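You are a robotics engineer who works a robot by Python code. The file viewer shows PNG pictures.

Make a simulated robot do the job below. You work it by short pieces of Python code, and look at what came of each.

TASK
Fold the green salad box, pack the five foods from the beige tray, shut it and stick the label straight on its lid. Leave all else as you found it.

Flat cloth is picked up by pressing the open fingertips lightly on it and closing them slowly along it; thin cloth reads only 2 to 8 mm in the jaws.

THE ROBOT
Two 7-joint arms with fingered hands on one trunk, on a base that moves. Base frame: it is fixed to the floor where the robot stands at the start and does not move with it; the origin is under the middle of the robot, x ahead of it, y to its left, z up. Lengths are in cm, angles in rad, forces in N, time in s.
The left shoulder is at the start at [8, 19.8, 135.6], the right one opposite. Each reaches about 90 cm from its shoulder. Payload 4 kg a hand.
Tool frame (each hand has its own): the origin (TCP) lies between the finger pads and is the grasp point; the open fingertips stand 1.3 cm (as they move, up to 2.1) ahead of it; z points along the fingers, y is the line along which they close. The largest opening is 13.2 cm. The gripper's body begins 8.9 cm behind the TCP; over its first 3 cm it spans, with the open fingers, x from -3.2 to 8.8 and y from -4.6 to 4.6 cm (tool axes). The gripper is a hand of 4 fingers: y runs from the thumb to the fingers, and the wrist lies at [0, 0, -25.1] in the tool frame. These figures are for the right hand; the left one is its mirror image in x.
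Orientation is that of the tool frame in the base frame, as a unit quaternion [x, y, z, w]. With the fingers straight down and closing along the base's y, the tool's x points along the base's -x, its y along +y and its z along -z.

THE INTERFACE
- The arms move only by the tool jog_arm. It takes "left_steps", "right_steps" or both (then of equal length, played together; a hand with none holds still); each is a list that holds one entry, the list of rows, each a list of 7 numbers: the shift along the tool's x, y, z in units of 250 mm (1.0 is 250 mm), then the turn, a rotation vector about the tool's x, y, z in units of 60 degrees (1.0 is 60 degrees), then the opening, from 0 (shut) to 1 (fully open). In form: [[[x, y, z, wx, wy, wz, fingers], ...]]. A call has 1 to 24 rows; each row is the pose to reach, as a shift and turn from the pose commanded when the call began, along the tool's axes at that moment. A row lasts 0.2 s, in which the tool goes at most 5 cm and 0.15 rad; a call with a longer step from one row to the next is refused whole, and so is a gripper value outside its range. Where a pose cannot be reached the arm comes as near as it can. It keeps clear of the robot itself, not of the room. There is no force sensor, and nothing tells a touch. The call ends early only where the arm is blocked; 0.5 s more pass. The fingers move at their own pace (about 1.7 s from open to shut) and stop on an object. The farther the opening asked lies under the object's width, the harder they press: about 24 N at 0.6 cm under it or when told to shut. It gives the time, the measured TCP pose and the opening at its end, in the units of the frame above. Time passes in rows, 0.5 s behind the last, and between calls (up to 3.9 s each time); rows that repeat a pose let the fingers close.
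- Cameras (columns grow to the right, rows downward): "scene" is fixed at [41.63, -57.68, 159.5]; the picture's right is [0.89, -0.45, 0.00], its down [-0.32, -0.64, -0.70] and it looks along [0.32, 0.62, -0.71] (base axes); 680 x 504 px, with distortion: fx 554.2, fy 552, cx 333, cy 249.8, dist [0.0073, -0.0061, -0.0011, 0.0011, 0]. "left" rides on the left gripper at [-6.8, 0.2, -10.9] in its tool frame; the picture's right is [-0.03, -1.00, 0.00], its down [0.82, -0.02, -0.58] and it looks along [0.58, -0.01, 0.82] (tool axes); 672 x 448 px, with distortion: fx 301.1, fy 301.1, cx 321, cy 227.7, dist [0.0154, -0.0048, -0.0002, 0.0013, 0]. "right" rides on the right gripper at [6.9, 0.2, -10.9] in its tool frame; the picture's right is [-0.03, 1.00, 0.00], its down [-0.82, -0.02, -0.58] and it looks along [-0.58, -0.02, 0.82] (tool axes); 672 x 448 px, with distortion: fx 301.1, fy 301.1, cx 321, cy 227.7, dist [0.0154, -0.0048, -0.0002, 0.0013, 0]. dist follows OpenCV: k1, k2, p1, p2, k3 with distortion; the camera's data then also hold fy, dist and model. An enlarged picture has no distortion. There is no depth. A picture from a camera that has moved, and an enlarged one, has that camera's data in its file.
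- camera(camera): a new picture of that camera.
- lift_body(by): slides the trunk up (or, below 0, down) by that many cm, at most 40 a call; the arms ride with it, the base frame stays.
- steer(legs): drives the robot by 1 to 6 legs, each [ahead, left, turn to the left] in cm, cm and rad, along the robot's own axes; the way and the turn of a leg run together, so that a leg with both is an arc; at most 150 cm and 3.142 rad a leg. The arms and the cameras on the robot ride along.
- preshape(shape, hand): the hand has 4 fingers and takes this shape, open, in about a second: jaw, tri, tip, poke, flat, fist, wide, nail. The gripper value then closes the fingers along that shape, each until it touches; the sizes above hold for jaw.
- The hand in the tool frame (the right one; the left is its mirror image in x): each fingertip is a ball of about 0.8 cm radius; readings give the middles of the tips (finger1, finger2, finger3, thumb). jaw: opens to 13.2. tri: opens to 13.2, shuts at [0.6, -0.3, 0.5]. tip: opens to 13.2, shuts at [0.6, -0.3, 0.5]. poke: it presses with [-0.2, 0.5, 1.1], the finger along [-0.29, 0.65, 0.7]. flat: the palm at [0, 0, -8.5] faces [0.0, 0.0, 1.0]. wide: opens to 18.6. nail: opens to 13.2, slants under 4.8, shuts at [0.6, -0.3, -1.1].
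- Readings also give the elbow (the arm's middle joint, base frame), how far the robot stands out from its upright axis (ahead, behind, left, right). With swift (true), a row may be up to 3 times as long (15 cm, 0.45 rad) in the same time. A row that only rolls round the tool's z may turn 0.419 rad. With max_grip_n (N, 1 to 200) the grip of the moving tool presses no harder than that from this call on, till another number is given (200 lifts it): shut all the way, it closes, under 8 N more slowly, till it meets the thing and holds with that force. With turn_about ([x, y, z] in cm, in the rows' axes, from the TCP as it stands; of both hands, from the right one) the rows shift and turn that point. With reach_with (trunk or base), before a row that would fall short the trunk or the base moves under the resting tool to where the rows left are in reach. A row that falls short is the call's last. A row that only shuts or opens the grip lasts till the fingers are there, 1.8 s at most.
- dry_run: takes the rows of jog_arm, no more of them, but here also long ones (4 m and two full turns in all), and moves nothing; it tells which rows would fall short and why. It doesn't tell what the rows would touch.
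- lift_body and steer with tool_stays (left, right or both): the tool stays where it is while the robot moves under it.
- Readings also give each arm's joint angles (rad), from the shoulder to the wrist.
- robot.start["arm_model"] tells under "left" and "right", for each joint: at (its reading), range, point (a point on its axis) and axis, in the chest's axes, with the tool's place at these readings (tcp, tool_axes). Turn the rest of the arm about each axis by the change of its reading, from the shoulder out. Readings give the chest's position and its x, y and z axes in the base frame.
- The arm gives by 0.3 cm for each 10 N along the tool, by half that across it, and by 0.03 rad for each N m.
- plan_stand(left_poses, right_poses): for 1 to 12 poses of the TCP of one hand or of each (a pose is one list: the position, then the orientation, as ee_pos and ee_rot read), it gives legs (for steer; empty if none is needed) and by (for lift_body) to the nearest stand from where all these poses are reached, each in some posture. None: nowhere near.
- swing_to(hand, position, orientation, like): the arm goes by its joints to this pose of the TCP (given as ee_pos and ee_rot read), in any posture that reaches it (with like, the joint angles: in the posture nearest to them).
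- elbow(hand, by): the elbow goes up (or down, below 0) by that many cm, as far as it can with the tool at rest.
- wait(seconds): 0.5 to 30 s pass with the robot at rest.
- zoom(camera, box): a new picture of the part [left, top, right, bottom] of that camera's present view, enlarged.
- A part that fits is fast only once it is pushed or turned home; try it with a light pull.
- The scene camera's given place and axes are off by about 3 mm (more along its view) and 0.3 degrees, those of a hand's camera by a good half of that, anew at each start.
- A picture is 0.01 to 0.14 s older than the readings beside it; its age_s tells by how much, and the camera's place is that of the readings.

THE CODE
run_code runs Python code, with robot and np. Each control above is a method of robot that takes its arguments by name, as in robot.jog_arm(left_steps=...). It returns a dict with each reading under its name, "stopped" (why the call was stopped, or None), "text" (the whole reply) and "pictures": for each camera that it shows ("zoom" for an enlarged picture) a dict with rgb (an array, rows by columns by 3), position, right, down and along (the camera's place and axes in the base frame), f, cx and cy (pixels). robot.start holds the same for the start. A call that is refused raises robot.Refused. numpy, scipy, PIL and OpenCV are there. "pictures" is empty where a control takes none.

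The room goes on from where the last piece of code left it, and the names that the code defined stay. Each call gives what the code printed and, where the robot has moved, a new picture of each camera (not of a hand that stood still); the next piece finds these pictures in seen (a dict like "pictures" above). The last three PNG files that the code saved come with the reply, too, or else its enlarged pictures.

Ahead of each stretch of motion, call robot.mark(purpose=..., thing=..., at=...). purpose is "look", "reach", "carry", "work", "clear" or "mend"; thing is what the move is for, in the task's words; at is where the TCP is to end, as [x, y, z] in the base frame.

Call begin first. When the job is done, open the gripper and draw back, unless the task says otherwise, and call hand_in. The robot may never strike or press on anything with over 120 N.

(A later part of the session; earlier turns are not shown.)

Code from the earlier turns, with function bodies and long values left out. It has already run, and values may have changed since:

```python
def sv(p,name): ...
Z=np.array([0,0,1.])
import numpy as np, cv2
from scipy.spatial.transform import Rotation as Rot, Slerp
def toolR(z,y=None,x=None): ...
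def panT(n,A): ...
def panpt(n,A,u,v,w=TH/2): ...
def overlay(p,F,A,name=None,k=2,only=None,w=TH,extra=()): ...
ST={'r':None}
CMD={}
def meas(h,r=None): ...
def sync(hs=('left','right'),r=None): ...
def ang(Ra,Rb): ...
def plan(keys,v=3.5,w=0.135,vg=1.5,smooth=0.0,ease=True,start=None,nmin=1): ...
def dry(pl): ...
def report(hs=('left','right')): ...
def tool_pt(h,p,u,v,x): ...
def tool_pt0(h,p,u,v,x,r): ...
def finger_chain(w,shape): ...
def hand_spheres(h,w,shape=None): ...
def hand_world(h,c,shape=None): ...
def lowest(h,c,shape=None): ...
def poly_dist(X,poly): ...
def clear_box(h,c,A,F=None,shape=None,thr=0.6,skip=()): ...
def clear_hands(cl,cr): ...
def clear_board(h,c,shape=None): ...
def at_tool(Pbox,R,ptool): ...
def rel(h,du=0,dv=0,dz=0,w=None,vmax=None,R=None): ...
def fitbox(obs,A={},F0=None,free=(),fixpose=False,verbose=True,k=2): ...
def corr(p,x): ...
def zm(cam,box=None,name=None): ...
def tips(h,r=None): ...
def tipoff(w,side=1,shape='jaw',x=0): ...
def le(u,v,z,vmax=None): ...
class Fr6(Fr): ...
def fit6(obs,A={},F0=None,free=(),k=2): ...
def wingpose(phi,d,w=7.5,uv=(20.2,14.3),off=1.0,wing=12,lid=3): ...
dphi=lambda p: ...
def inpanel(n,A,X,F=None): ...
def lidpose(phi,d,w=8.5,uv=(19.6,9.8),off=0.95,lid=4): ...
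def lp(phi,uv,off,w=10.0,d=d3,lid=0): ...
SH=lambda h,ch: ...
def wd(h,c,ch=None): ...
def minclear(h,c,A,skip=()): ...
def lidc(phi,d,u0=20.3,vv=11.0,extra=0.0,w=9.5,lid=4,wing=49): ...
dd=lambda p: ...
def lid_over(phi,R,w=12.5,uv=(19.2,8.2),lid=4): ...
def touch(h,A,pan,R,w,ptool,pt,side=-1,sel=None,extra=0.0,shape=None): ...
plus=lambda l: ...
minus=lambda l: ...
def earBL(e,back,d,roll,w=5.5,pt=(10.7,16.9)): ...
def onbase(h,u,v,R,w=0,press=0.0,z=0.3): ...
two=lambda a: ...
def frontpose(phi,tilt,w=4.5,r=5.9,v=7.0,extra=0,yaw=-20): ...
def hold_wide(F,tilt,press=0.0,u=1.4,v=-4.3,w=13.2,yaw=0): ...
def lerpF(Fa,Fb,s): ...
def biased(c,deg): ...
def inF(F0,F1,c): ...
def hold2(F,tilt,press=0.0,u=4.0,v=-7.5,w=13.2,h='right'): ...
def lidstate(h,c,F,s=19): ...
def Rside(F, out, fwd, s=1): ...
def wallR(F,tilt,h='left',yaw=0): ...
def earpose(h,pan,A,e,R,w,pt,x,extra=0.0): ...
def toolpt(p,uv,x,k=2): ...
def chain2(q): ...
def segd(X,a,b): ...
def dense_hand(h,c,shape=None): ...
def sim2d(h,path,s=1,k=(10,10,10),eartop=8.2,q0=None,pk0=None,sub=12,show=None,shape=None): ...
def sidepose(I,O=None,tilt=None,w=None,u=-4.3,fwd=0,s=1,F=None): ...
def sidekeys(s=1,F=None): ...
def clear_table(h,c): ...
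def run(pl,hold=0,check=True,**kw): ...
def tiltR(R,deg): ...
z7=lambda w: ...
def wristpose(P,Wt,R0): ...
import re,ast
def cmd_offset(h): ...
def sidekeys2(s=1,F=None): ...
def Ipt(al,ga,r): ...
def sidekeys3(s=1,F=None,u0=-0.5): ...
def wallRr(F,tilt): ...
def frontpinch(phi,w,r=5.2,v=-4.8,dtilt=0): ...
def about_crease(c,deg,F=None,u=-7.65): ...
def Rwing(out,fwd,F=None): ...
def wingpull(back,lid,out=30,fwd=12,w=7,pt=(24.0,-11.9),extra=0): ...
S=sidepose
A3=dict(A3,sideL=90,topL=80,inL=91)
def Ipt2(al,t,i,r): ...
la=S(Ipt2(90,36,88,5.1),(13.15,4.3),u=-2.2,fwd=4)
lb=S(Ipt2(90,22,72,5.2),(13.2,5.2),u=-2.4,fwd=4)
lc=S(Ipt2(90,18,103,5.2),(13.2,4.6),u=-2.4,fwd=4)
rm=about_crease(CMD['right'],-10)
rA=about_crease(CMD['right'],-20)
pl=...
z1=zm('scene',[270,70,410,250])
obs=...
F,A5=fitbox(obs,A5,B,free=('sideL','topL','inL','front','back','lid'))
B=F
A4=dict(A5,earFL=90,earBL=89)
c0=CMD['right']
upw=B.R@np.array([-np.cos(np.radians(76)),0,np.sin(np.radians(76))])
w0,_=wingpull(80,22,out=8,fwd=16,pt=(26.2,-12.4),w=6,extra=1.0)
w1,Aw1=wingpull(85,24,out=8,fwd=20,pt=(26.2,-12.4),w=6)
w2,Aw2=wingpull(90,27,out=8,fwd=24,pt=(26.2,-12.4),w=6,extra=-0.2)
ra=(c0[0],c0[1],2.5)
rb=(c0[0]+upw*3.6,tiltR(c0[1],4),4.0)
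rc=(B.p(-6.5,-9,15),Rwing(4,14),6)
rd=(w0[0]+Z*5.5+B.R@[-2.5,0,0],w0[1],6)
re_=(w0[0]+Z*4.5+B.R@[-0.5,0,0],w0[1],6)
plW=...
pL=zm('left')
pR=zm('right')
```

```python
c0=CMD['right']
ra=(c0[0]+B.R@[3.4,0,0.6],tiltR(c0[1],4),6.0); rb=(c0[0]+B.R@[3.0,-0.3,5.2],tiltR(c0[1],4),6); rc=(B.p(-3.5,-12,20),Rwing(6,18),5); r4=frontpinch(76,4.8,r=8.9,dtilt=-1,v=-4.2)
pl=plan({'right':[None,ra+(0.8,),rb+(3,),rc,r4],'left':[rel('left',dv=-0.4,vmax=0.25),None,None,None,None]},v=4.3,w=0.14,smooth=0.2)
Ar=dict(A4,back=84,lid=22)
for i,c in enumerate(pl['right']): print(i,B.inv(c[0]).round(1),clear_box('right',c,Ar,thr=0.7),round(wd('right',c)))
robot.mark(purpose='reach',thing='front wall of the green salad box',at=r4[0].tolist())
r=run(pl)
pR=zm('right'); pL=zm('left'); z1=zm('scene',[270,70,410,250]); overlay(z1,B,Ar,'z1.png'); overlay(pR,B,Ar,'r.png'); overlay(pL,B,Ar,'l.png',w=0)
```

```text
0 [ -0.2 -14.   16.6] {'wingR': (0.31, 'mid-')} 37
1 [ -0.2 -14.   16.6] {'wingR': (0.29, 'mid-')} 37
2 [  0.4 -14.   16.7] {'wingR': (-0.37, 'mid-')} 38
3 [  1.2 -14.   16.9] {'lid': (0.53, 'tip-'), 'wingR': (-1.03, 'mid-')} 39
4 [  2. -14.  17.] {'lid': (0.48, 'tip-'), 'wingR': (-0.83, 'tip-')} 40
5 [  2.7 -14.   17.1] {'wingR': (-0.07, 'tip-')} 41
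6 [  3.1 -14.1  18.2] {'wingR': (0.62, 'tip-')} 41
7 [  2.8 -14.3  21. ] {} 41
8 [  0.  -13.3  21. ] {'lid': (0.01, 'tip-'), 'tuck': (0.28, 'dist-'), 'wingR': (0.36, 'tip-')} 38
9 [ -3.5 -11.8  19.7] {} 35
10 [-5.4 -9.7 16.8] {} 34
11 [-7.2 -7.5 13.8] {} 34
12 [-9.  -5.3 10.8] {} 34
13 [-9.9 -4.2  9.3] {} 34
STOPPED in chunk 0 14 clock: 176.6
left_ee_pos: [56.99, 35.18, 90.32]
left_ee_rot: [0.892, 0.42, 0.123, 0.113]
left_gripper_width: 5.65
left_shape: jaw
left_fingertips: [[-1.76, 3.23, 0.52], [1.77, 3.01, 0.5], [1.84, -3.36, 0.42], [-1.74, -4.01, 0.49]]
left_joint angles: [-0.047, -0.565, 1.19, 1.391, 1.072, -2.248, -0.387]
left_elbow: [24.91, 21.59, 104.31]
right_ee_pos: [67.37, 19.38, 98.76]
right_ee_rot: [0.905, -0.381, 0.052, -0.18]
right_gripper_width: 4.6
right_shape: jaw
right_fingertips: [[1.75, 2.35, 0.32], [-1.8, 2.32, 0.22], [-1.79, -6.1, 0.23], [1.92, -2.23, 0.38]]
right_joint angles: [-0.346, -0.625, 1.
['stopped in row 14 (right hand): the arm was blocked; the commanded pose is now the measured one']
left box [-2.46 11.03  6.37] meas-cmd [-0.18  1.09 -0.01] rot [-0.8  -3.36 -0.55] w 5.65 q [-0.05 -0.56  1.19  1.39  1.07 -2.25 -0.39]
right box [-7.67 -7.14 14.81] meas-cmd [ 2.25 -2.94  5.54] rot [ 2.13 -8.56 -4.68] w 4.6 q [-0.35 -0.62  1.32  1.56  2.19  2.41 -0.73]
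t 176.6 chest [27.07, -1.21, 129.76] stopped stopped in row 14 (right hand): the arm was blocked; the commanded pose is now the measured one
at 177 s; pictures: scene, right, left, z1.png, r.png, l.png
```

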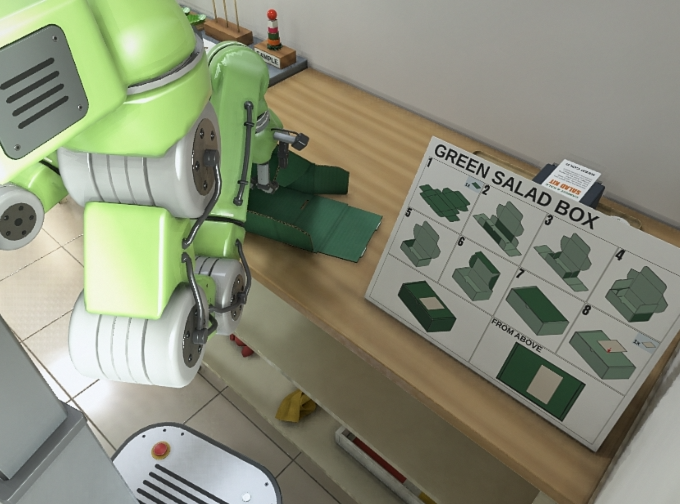

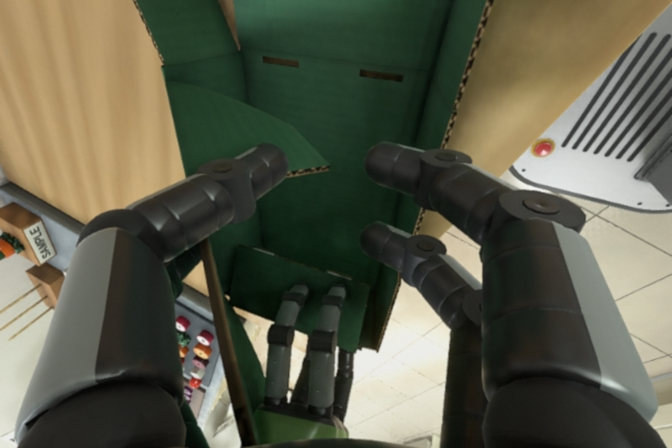

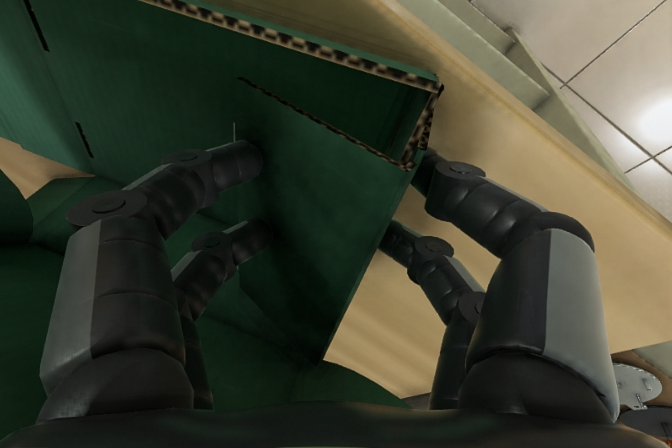

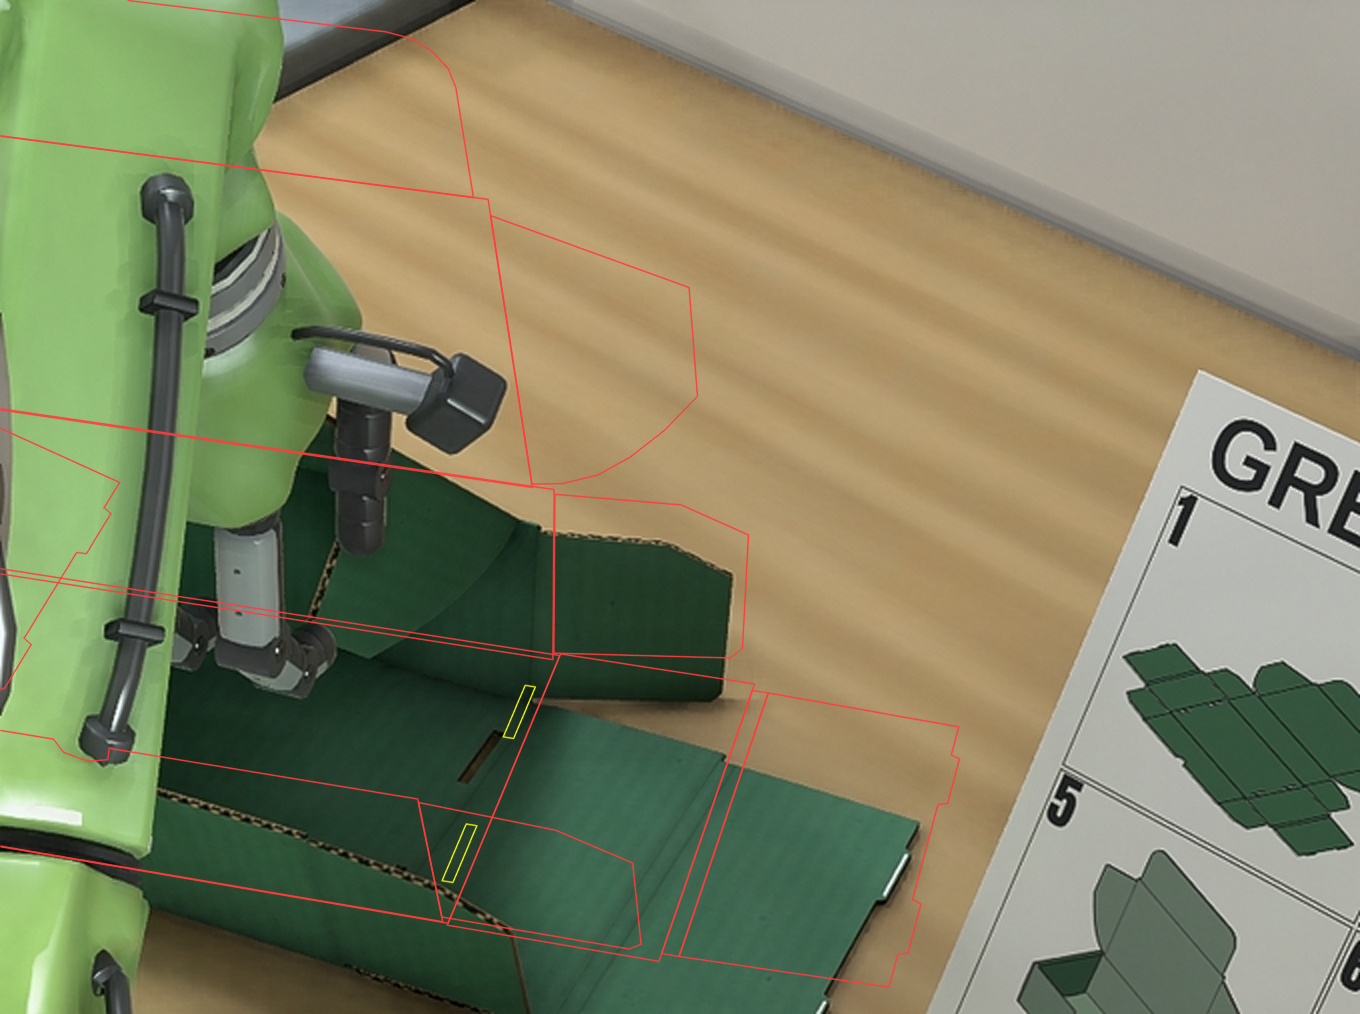

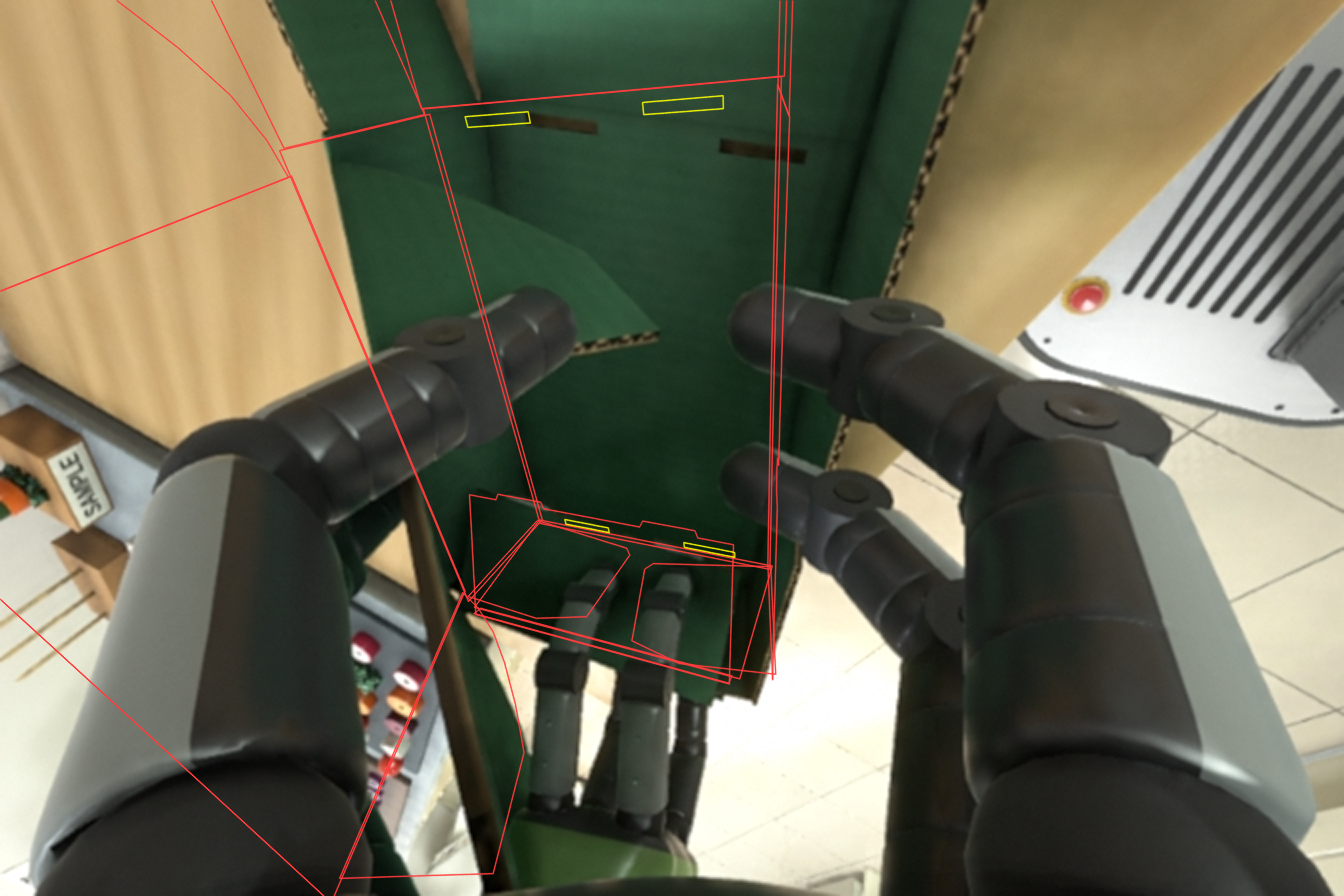

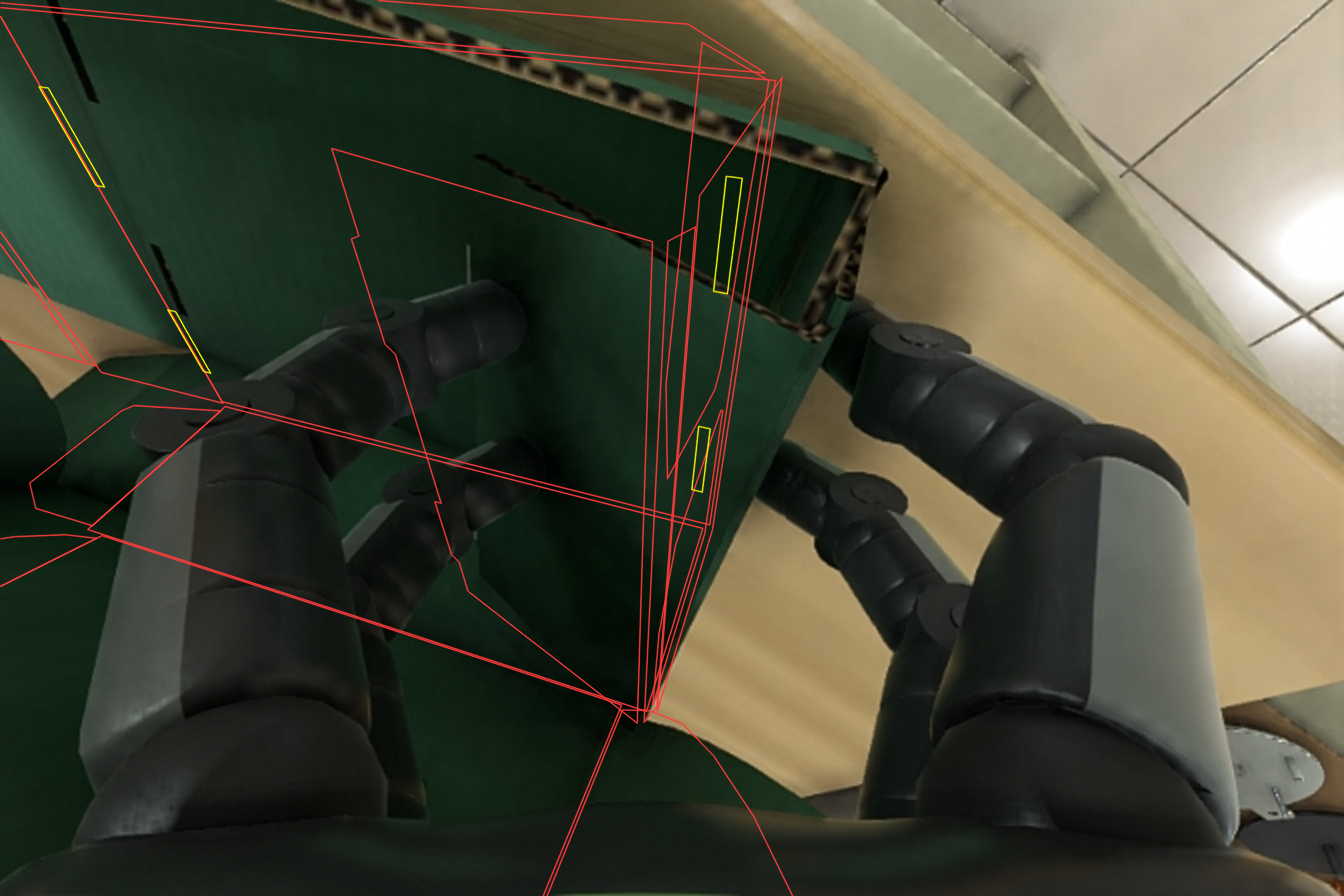

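```python
sync(); 
for h in ('left','right'):
    o=cmd_offset(h); print(h,o@B.R)
ps=zm('scene'); pL=zm('left'); pR=zm('right')
zl=zm('left',[330,50,480,200]); zr=zm('right',[200,220,410,380]); sv(zl,'z1.png'); sv(zr,'z2.png')
obs=[(z1,'inR',(7.1,-27.67),(918,823)),(z1,'base',(5.6,-11.25),(497,732)),(z1,'base',(2.5,-11.25),(459,779)),(z1,'sideR',(7.75,-19.7),(725,755)),(z1,'back',(15.1,-11.83),(540,528)),
 (pL,'front',(-15.1,11.83,0.15),(882,176)),(pL,'sideL',(-7.75,19.7,0.15),(846,297)),(pL,'inL',(-7.1,27.67,0.15),(476,158)),(pL,'inL',(-7.35,20.32,0.15),(808,335)),(pL,'base',(2.5,-11.45),(154,245)),(pL,'base',(-2.5,-11.45),(96,102)),
 (pR,'front',(-15.1,11.83,0.15),(757,701)),(pR,'base',(2.5,-11.45),(598,128)),(pR,'base',(-2.5,-11.45),(721,145)),(pR,'base',(-5.6,-11.45),(805,157)),(pR,'back',(15.1,-11.83),(328,137)),(pR,'wingR',(27.1,-17.6),(657,331)),(pR,'wingR',(21.6,-17.6),(589,252))]
F,A7=fitbox(obs,dict(Ar,lid=60,wingR=90,back=90),B,free=('sideL','topL','inL','front','back','lid','wingR'))
F6,A6=fit6(obs,A7,F,free=('sideL','topL','inL','front','back','lid','wingR'))
overlay(pR,F6,A6,'r.png'); print(F.inv(tips('left')).round(1),F.inv(tips('right')).round(1))
```

```text
left [ 0.11 -0.29 -0.16]
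right [-0.03  0.16 -0.83]
pose [65.51 29.82 83.95] 39.81 deg in old frame [-0.97  1.08  0.  ] {'sideL': np.float64(88.8), 'topL': np.float64(26.4), 'inL': np.float64(88.5), 'front': np.float64(76.2), 'back': np.float64(79.7), 'lid': np.float64(57.8), 'wingR': np.float64(101.7)} res [0.23 0.03 0.12 0.09 0.13 0.29 0.06 0.12 0.08 0.25 0.45 0.24 0.36 0.38 0.39 0.16 0.11 0.24]
pose [65.58 29.89 83.89] yaw,pitch,roll [39.47  1.38  0.43] in old frame [ 0.11  0.01 -0.06] {'sideL': 88.8, 'topL': 22.5, 'inL': 91.2, 'front': 76.5, 'back': 79.3, 'lid': 56.4, 'wingR': 101.4} res [0.27 0.02 0.18 0.13 0.18 0.31 0.03 0.13 0.1  0.14 0.11 0.26 0.33 0.35 0.37 0.14 0.1  0.22]
[[-4.2  6.   6.6]
 [-0.8  7.   7. ]
 [-1.8 13.   5.2]
 [-5.3 12.9  4.5]] [[ -7.2 -11.1  13.6]
 [ -7.5  -7.6  13.8]
 [  0.3  -7.   16.9]
 [ -2.9 -10.9  15.2]]
at 177 s; pictures: scene, z1.png, z2.png, r.png
```

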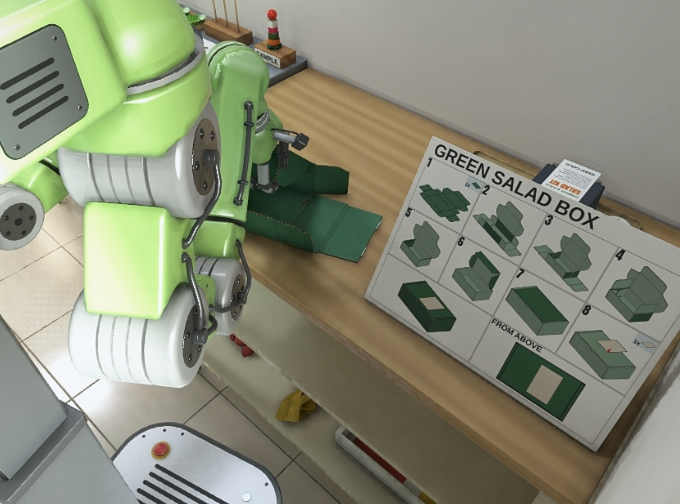

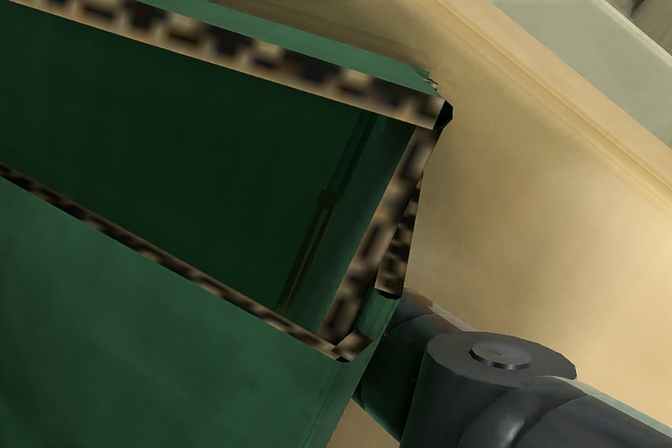

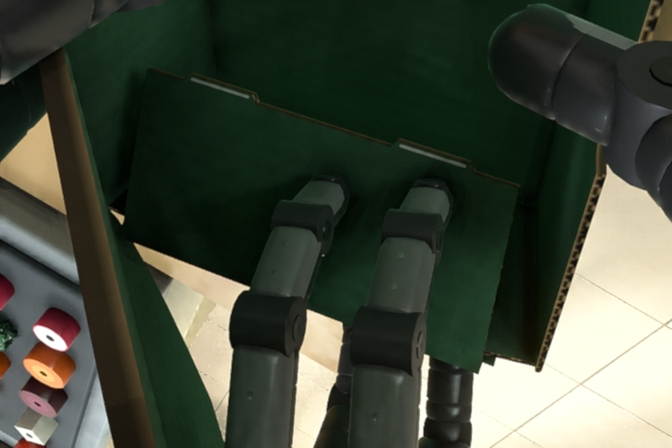

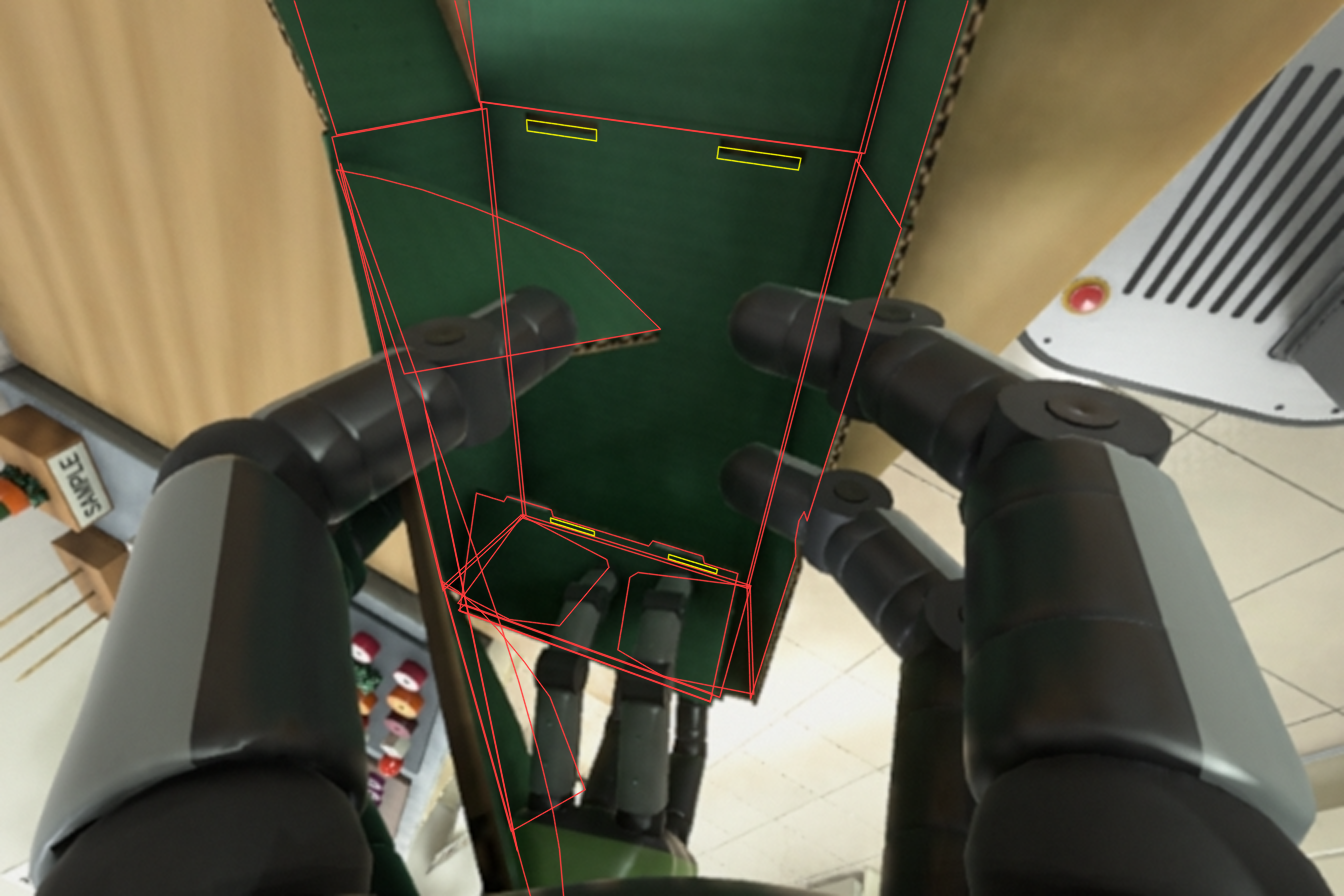

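```python
B=F; A4=dict(A7)
for h in ('left','right'):
    P,R=meas(h); CMD[h]=(P+cmd_offset(h),R,CMD[h][2])
print(CMD['left'][2],CMD['right'][2],B.inv(CMD['right'][0]),B.R.T@CMD['right'][1])
def lidhook(back,lid,s=16.0,fwd=20,w=5.0,v=-8.7,extra=0):
    AA=dict(A4,back=back,lid=lid,wingR=52); R=Rwing(5,fwd)
    n=-panT('lid',AA)[0]@Z
    return (at_tool(panpt('lid',AA,15.1+s,v)+n*(1.0+extra),R,tipoff(w,-1,'jaw',-1.8)),R,w),AA
h1,Ah1=lidhook(84,52,s=15.0,fwd=20); h2,Ah2=lidhook(87,41,s=16.0,fwd=22)
for c,AA in ((h1,Ah1),(h2,Ah2)): print(B.inv(c[0]).round(1),clear_box('right',c,AA,thr=1.5))
lc=S(Ipt2(90,23,97,5.2),(13.1,4.6),u=-2.8,fwd=12)
print('left',B.inv(CMD['left'][0]),B.inv(lc[0]),lc[2],[ (wl,clear_box('left',lc,dict(Ah2,wingL=wl),thr=1.5)) for wl in (0,25)])
```

```text
4.951458363416572 4.8 [-5.3  -9.05 13.98] [[ 0.09 -0.93  0.36]
 [-1.   -0.07  0.07]
 [-0.04 -0.37 -0.93]]
[ -4.9 -10.4  17.9] {'lid': (0.05, 'tip-'), 'tuck': (0.05, 'tip-'), 'wingR': (0.66, 'tip-')}
[ -4.3 -10.4  19.9] {'lid': (0.5, 'tip-'), 'tuck': (0.05, 'tip-'), 'wingR': (1.22, 'tip-')}
left [-2.95  9.3   6.21] [-2.9  10.12  6.05] 4.954713723024199 [(0, {'lid': (0.99, 'palm'), 'tuck': (0.21, 'palm'), 'earFL': (0.21, 'tip-'), 'earBL': (1.17, 'tip-'), 'sideL': (-0.12, 'tip-'), 'inL': (-0.79, 'tip+'), 'wingL': (1.08, 'palm')}), (25, {'lid': (0.99, 'palm'), 'tuck': (0.21, 'palm'), 'earFL': (0.21, 'tip-'), 'earBL': (1.17, 'tip-'), 'sideL': (-0.12, 'tip-'), 'inL': (-0.79, 'tip+'), 'wingL': (0.06, 'palm')})]
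at 177 s; pictures: scene
```

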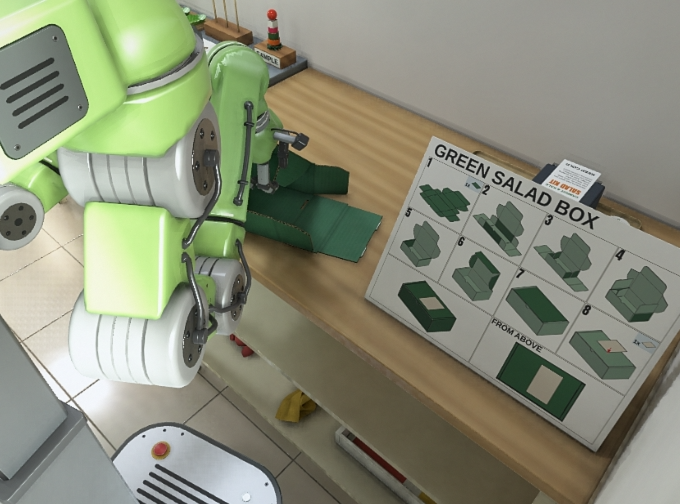

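```python
h2,Ah2=lidhook(87,39,s=16.0,fwd=22)
cl=CMD['left']; lm=((cl[0]+lc[0])/2+Z*0.4,Slerp([0,1],Rot.from_matrix([cl[1],lc[1]]))(0.6).as_matrix(),5.1)
pl=plan({'right':[h1+(1.3,),h2+(1.0,),None],'left':[None,lm,lc+(0.5,)]},v=2,w=0.07,smooth=0.15)
print(len(pl['left']))
robot.mark(purpose='mend',thing='lid of the green salad box (caught on a finger)',at=h2[0].tolist())
r=run(pl)
pR=zm('right'); pL=zm('left'); z1=zm('scene',[240,110,400,280]); overlay(z1,B,Ah2,'z1.png'); overlay(pR,B,Ah2,'r.png'); overlay(pL,B,Ah2,'l.png',w=0)
```

```text
9
left box [-2.84  9.97  6.4 ] meas-cmd [ 0.06 -0.15  0.35] rot [-0.85  1.31  0.62] w 5.18 q [-0.01 -0.56  1.16  1.42  1.11 -2.24 -0.55]
right box [ -3.53 -10.31  20.24] meas-cmd [0.28 0.12 0.04] rot [-1.3   2.41  1.58] w 4.93 q [-0.3  -0.58  1.56  1.34  2.05  2.62 -0.86]
t 179.0 chest [27.24, -1.16, 129.88] stopped None
at 179 s; pictures: scene, right, left, z1.png, r.png, l.png
```

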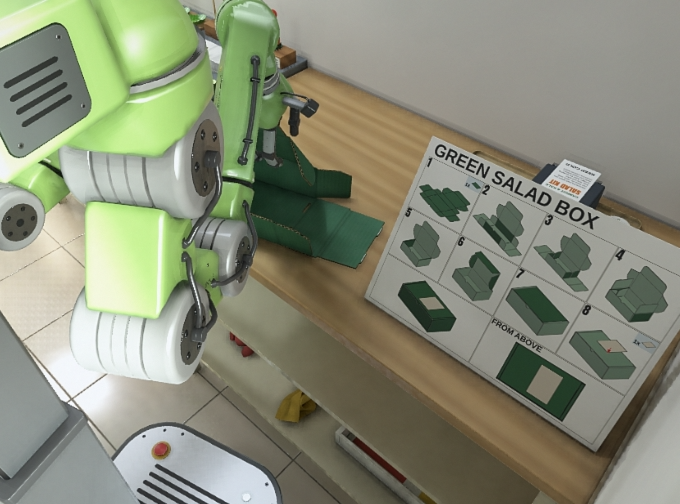

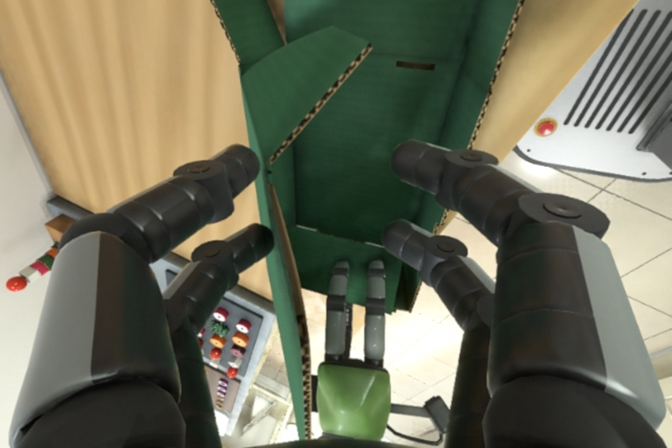

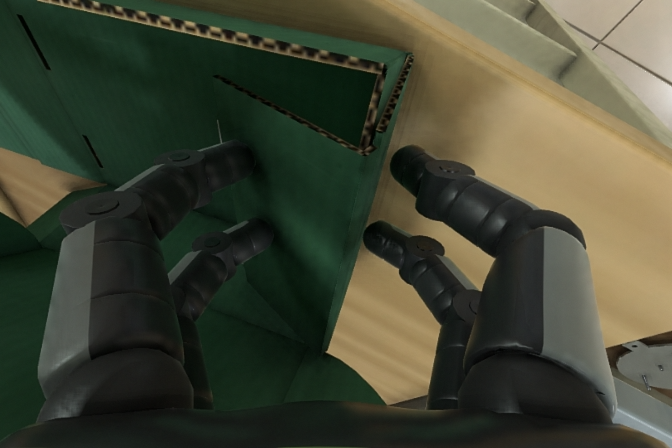

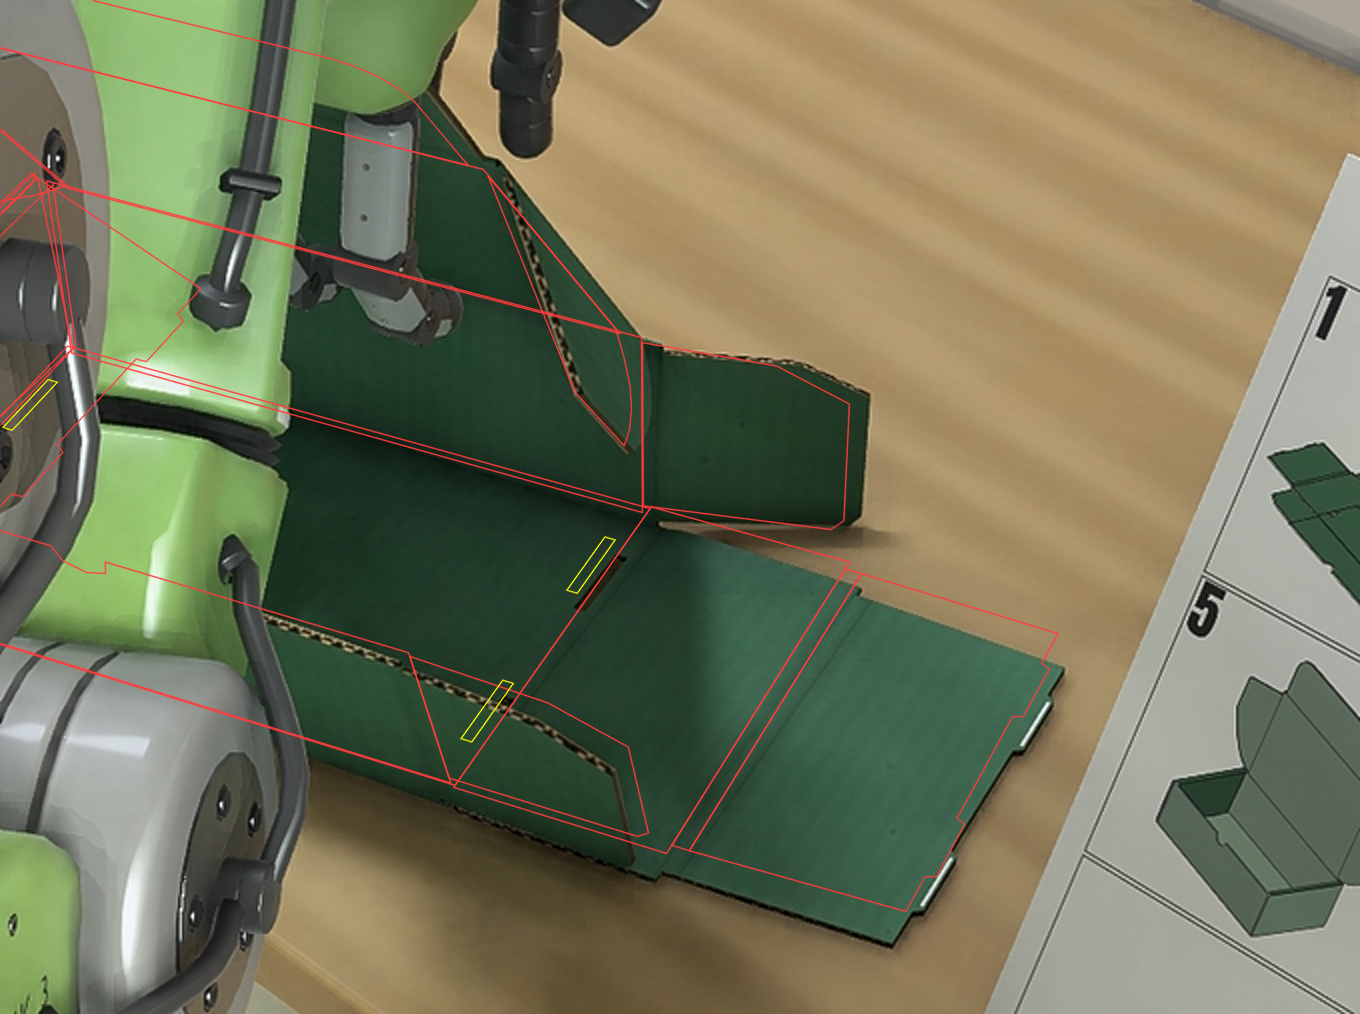

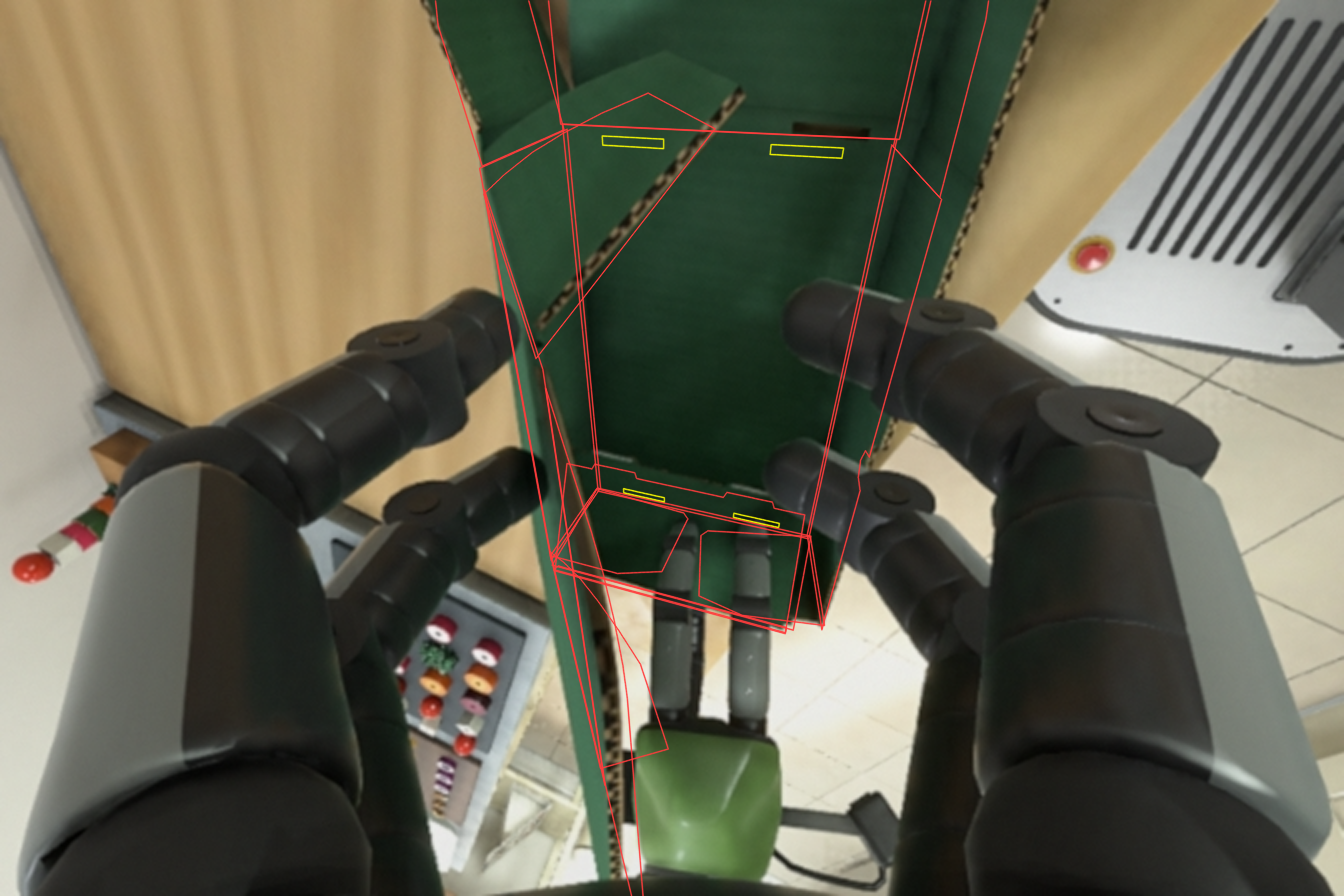

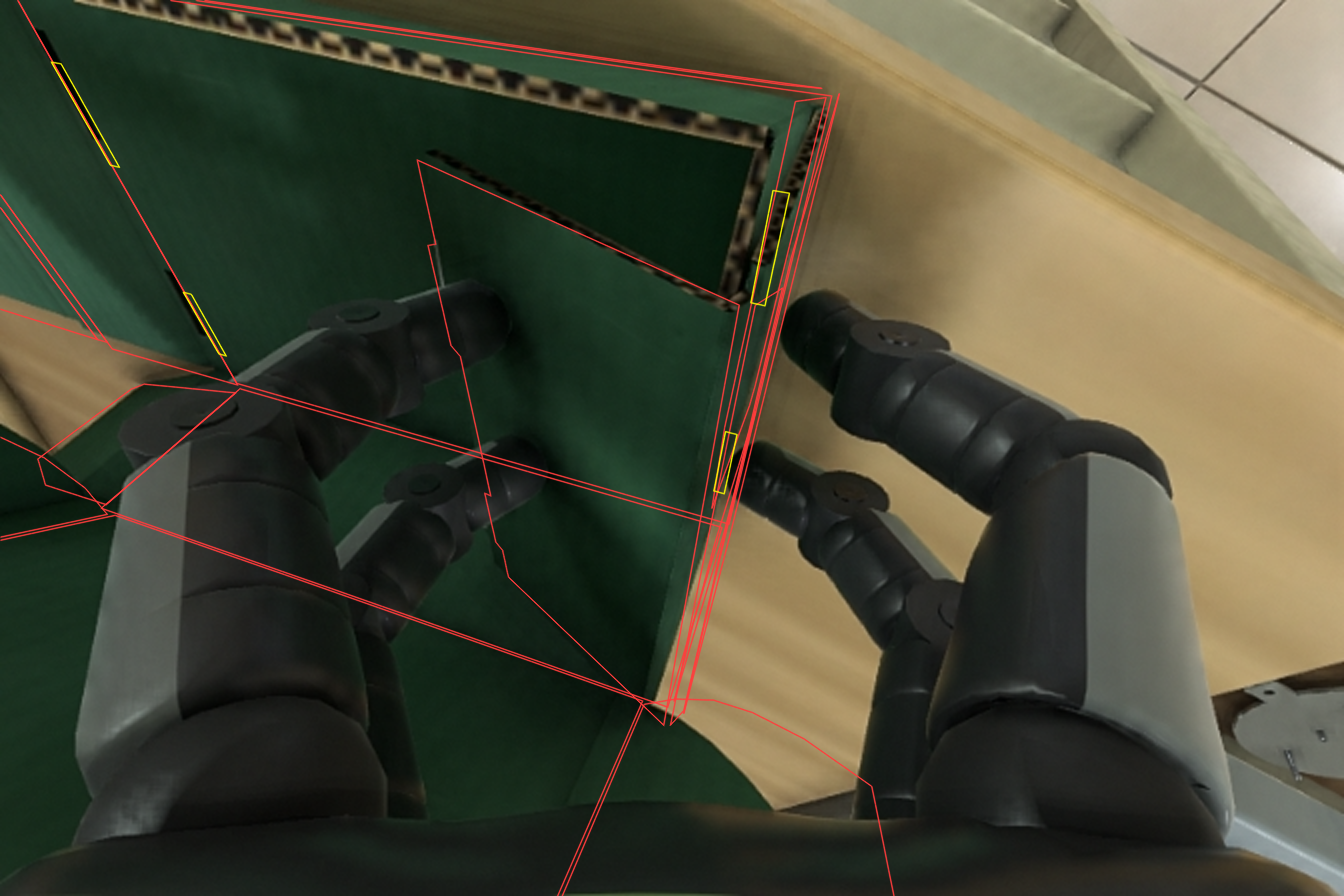

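```python
def truecmd(h):
    def T(row):
        t=robot.dry_run(**{h+'_steps':[[row+[0,0,0,0.5]]]})['text']
        l=[x for x in t.split('\n') if x.startswith(h+' fingertips')][0]; return np.array(ast.literal_eval(l.split(': ')[1])).mean(0)
    t0=T([0,0,0]); z=T([0,0,4.0])-t0; x=T([4.0,0,0])-t0; R=toolR(z,x=x)
    return (t0-R@np.array(ST['r'][h+'_fingertips']).mean(0),R,CMD[h][2])
for h in ('left','right'):
    c=truecmd(h); print(h,B.inv(c[0]),np.degrees(Rot.from_matrix(c[1]@CMD[h][1].T).as_rotvec()@B.R)); CMD[h]=c
report()
obs=[(z1,'inR',(7.1,-27.67),(1063,669)),(z1,'inR',(-7.1,-27.67),(890,943)),(z1,'sideR',(7.75,-19.7),(861,588)),(z1,'sideR',(-7.75,-19.7),(656,877)),(z1,'base',(5.6,-11.65),(626,559)),(z1,'back',(15.1,-11.83),(662,347)),(z1,'lid',(30.05,-11),(499,163)),(z1,'wingR',(27.1,-17.6),(580,398)),(z1,'earFR',(-13.4,-19.05,0),(612,773)),
 (pL,'front',(-15.1,11.83,0.15),(768,140)),(pL,'sideL',(-7.75,12.07,0),(828,108)),(pL,'sideL',(-7.75,19.7,0.15),(761,262)),(pL,'inL',(-7.1,27.67,0.15),(428,152)),(pL,'inL',(-7.35,20.32,0.15),(730,305)),(pL,'base',(2.5,-11.45),(169,269)),(pL,'base',(-5.6,-11.45),(41,32)),
 (pR,'base',(-2.5,-11.45),(793,128)),(pR,'base',(-5.6,-11.45),(870,133)),(pR,'wingR',(27.1,-17.6),(742,92))]
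F,A4=fitbox(obs,Ah2,B,free=('sideL','topL','inL','front','back','lid','wingR'))
print(F.inv(tips('left')).round(2),F.inv(tips('right')).round(1))
```

```text
left [-2.85 10.16  6.08] [0.11 1.59 0.43]
right [ -3.57 -10.33  20.21] [-1.08  2.22  1.51]
left box [-2.84  9.97  6.4 ] meas-cmd [ 0.01 -0.18  0.32] rot [-0.96 -0.27  0.2 ] w 5.18 q [-0.01 -0.56  1.16  1.42  1.11 -2.24 -0.55]
right box [ -3.53 -10.31  20.24] meas-cmd [0.04 0.02 0.03] rot [-0.22  0.18  0.07] w 4.93 q [-0.3  -0.58  1.56  1.34  2.05  2.62 -0.86]
t 179.0 chest [27.24, -1.16, 129.88] stopped None
pose [65.67 29.17 83.95] 37.28 deg in old frame [-0.29 -0.6   0.  ] {'sideL': np.float64(88.2), 'topL': np.float64(25.8), 'inL': np.float64(92.0), 'front': np.float64(77.7), 'back': np.float64(85.4), 'lid': np.float64(39.1), 'wingR': np.float64(50.5)} res [0.15 0.19 0.03 0.09 0.02 0.26 0.27 0.16 0.14 0.17 0.16 0.14 0.05 0.13 0.36 0.53 0.53 0.69 0.37]
[[-4.49  6.77  6.69]
 [-1.    7.63  7.18]
 [-1.4  13.18  5.45]
 [-4.85 13.37  4.47]] [[ -5.6 -11.8  18.5]
 [ -5.8  -8.1  18.8]
 [  0.3  -7.8  20.9]
 [  0.6 -11.5  20.7]]
at 179 s; pictures: scene
```

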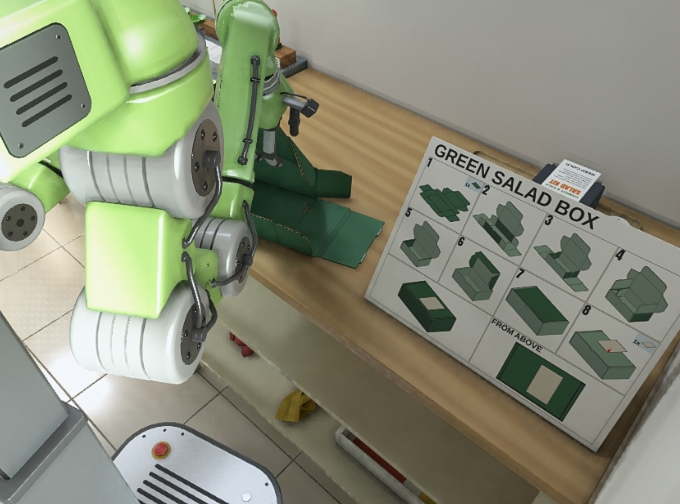

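```python
B=F
def sweep(h,path,states,thr=0.8,skip=(),sub=3,start=None,F=None):
    prev=start or CMD[h]; bad={}
    for i,c in enumerate(path):
        sl=Slerp([0,1],Rot.from_matrix([prev[1],c[1]]))
        for t in np.arange(1,sub+1)/sub:
            cc=(prev[0]+(c[0]-prev[0])*t,sl(t).as_matrix(),prev[2]+(c[2]-prev[2])*t)
            for A in states:
                for n,(d,l) in clear_box(h,cc,A,F,thr=thr,skip=skip).items():
                    if d<bad.setdefault(i,{}).get(n,(9,))[0]: bad[i][n]=(d,l)
        prev=c
    for i in bad: print('  row',i,bad[i])
    return bad
g1,_=lidhook(84,32,s=16.3,fwd=18,v=-8.2); g2,_=lidhook(80,26,s=16.8,fwd=14,v=-8.2,extra=0.3)
g3=(g2[0]+B.R@[0.3,-5.2,1.3],g2[1],5.0); g4=(B.p(-7.8,-14.2,24.0),Rwing(5,16),4.5); g5=(B.p(-10.5,-9,16),Rwing(2,15),4.5); r4=frontpinch(77.5,4.8,r=8.9,dtilt=0,v=-4.2)
pl=plan({'right':[None,g1+(0.9,),g2+(1.1,),g3+(2.5,),g4,g5,r4],'left':[rel('left',dv=-0.5,dz=-0.4,vmax=0.3),None,None,None,None,None,None]},v=4.2,w=0.14,smooth=0.15)
print(len(pl['right']),[B.inv(k[0]).round(1) for k in (g1,g2,g3)],[round(wd('right',c)) for c in pl['right']])
bad=sweep('right',pl['right'],[dict(A4,back=80,lid=28),dict(A4,back=85,lid=35)],thr=1.0)
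print(dry(pl).split('\n')[0])
```

```text
19 [array([-1.1, -9.9, 21.9]), array([  2.2, -10. ,  23.5]), array([  2.5, -15.2,  24.8])] [32, 32, 32, 32, 33, 34, 36, 37, 38, 38, 38, 35, 31, 27, 27, 27, 29, 32, 33]
  row 0 {'tuck': (-0.73, 'tip-'), 'lid': (-0.36, 'tip-'), 'wingR': (0.23, 'tip-')}
  row 1 {'tuck': (-0.73, 'tip-'), 'lid': (-0.36, 'tip-'), 'wingR': (0.23, 'tip-')}
  row 2 {'tuck': (-0.94, 'tip-'), 'lid': (-0.36, 'tip-'), 'wingR': (0.24, 'tip-')}
  row 3 {'tuck': (-0.65, 'tip-'), 'lid': (-0.18, 'tip-'), 'wingR': (0.4, 'tip-')}
  row 4 {'tuck': (-1.26, 'prox-'), 'lid': (0.48, 'tip-'), 'wingR': (0.94, 'tip-')}
  row 5 {'tuck': (-1.12, 'mid-')}
  row 6 {'lid': (0.66, 'tip-'), 'tuck': (-1.1, 'mid-')}
  row 7 {'lid': (0.64, 'tip-'), 'tuck': (-0.9, 'tip-')}
  row 8 {'lid': (0.97, 'tip-'), 'tuck': (-0.31, 'tip+')}
  row 9 {'tuck': (-0.81, 'tip+')}
  row 10 {'tuck': (-0.58, 'tip+')}
right hand would fall short: row 12, 13, 14, 15 (row 12: joint 3, 6 at its end (1 is at the shoulder); short by 2.6 cm and 0.0 rad; another posture of the arm reaches the last pose; with reach_with the robot looks for a place from which the rows are in reach)
at 179 s; pictures: scene
```

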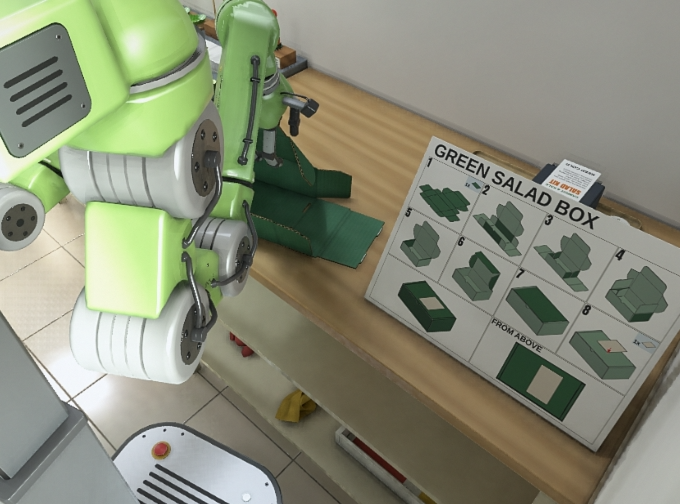

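```python
c0=CMD['right']
g1=(c0[0]+B.R@[1.6,0,0.7],c0[1],7.0); g2=(c0[0]+B.R@[3.0,-0.3,1.1],c0[1],9.5)
print([ (B.inv(c[0]+c[1]@tipoff(c[2],-1,'jaw',-1.8)).round(1),B.inv(c[0]+c[1]@tipoff(c[2],1,'jaw',-1.8)).round(1)) for c in (g1,g2)])
for A in (dict(A4,back=80,lid=28),dict(A4,back=83,lid=31),dict(A4,back=85,lid=35)): print(clear_box('right',g2,A,thr=2))
pl=plan({'right':[None,g1+(0.55,),g2+(0.55,)],'left':[rel('left',dv=-0.5,dz=-0.4,vmax=0.3),None,None]},v=4.2,w=0.14,smooth=0.15)
print(len(pl['right']))
robot.mark(purpose='clear',thing='lid of the green salad box',at=g2[0].tolist())
r=run(pl)
Ar=dict(A4,back=83,lid=31)
pR=zm('right'); pL=zm('left'); z1=zm('scene',[240,110,400,280]); overlay(z1,B,Ar,'z1.png'); overlay(pR,B,Ar,'r.png'); overlay(pL,B,Ar,'l.png',w=0)
```

```text
[(array([ 2.8, -7.9, 22. ]), array([-5.2, -8.2, 19.1])), (array([ 5.4, -8.1, 22.8]), array([-5. , -8.5, 19.1]))]
{'lid': (0.63, 'tip-'), 'tuck': (-0.1, 'prox-'), 'wingR': (1.11, 'tip-')}
{'tuck': (1.82, 'prox-')}
{}
10
left box [-2.96 10.1   6.33] meas-cmd [ 0.08 -0.03  0.65] rot [-1.13 -0.15  0.16] w 4.81 q [-0.02 -0.55  1.16  1.41  1.1  -2.24 -0.54]
right box [  0.19 -10.15  21.23] meas-cmd [ 0.03  0.01 -0.08] rot [-0.25  0.16  0.17] w 9.18 q [-0.26 -0.44  1.56  1.21  2.07  2.62 -0.89]
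t 181.5 chest [27.18, -1.26, 129.97] stopped None
at 181 s; pictures: scene, right, left, z1.png, r.png, l.png
```

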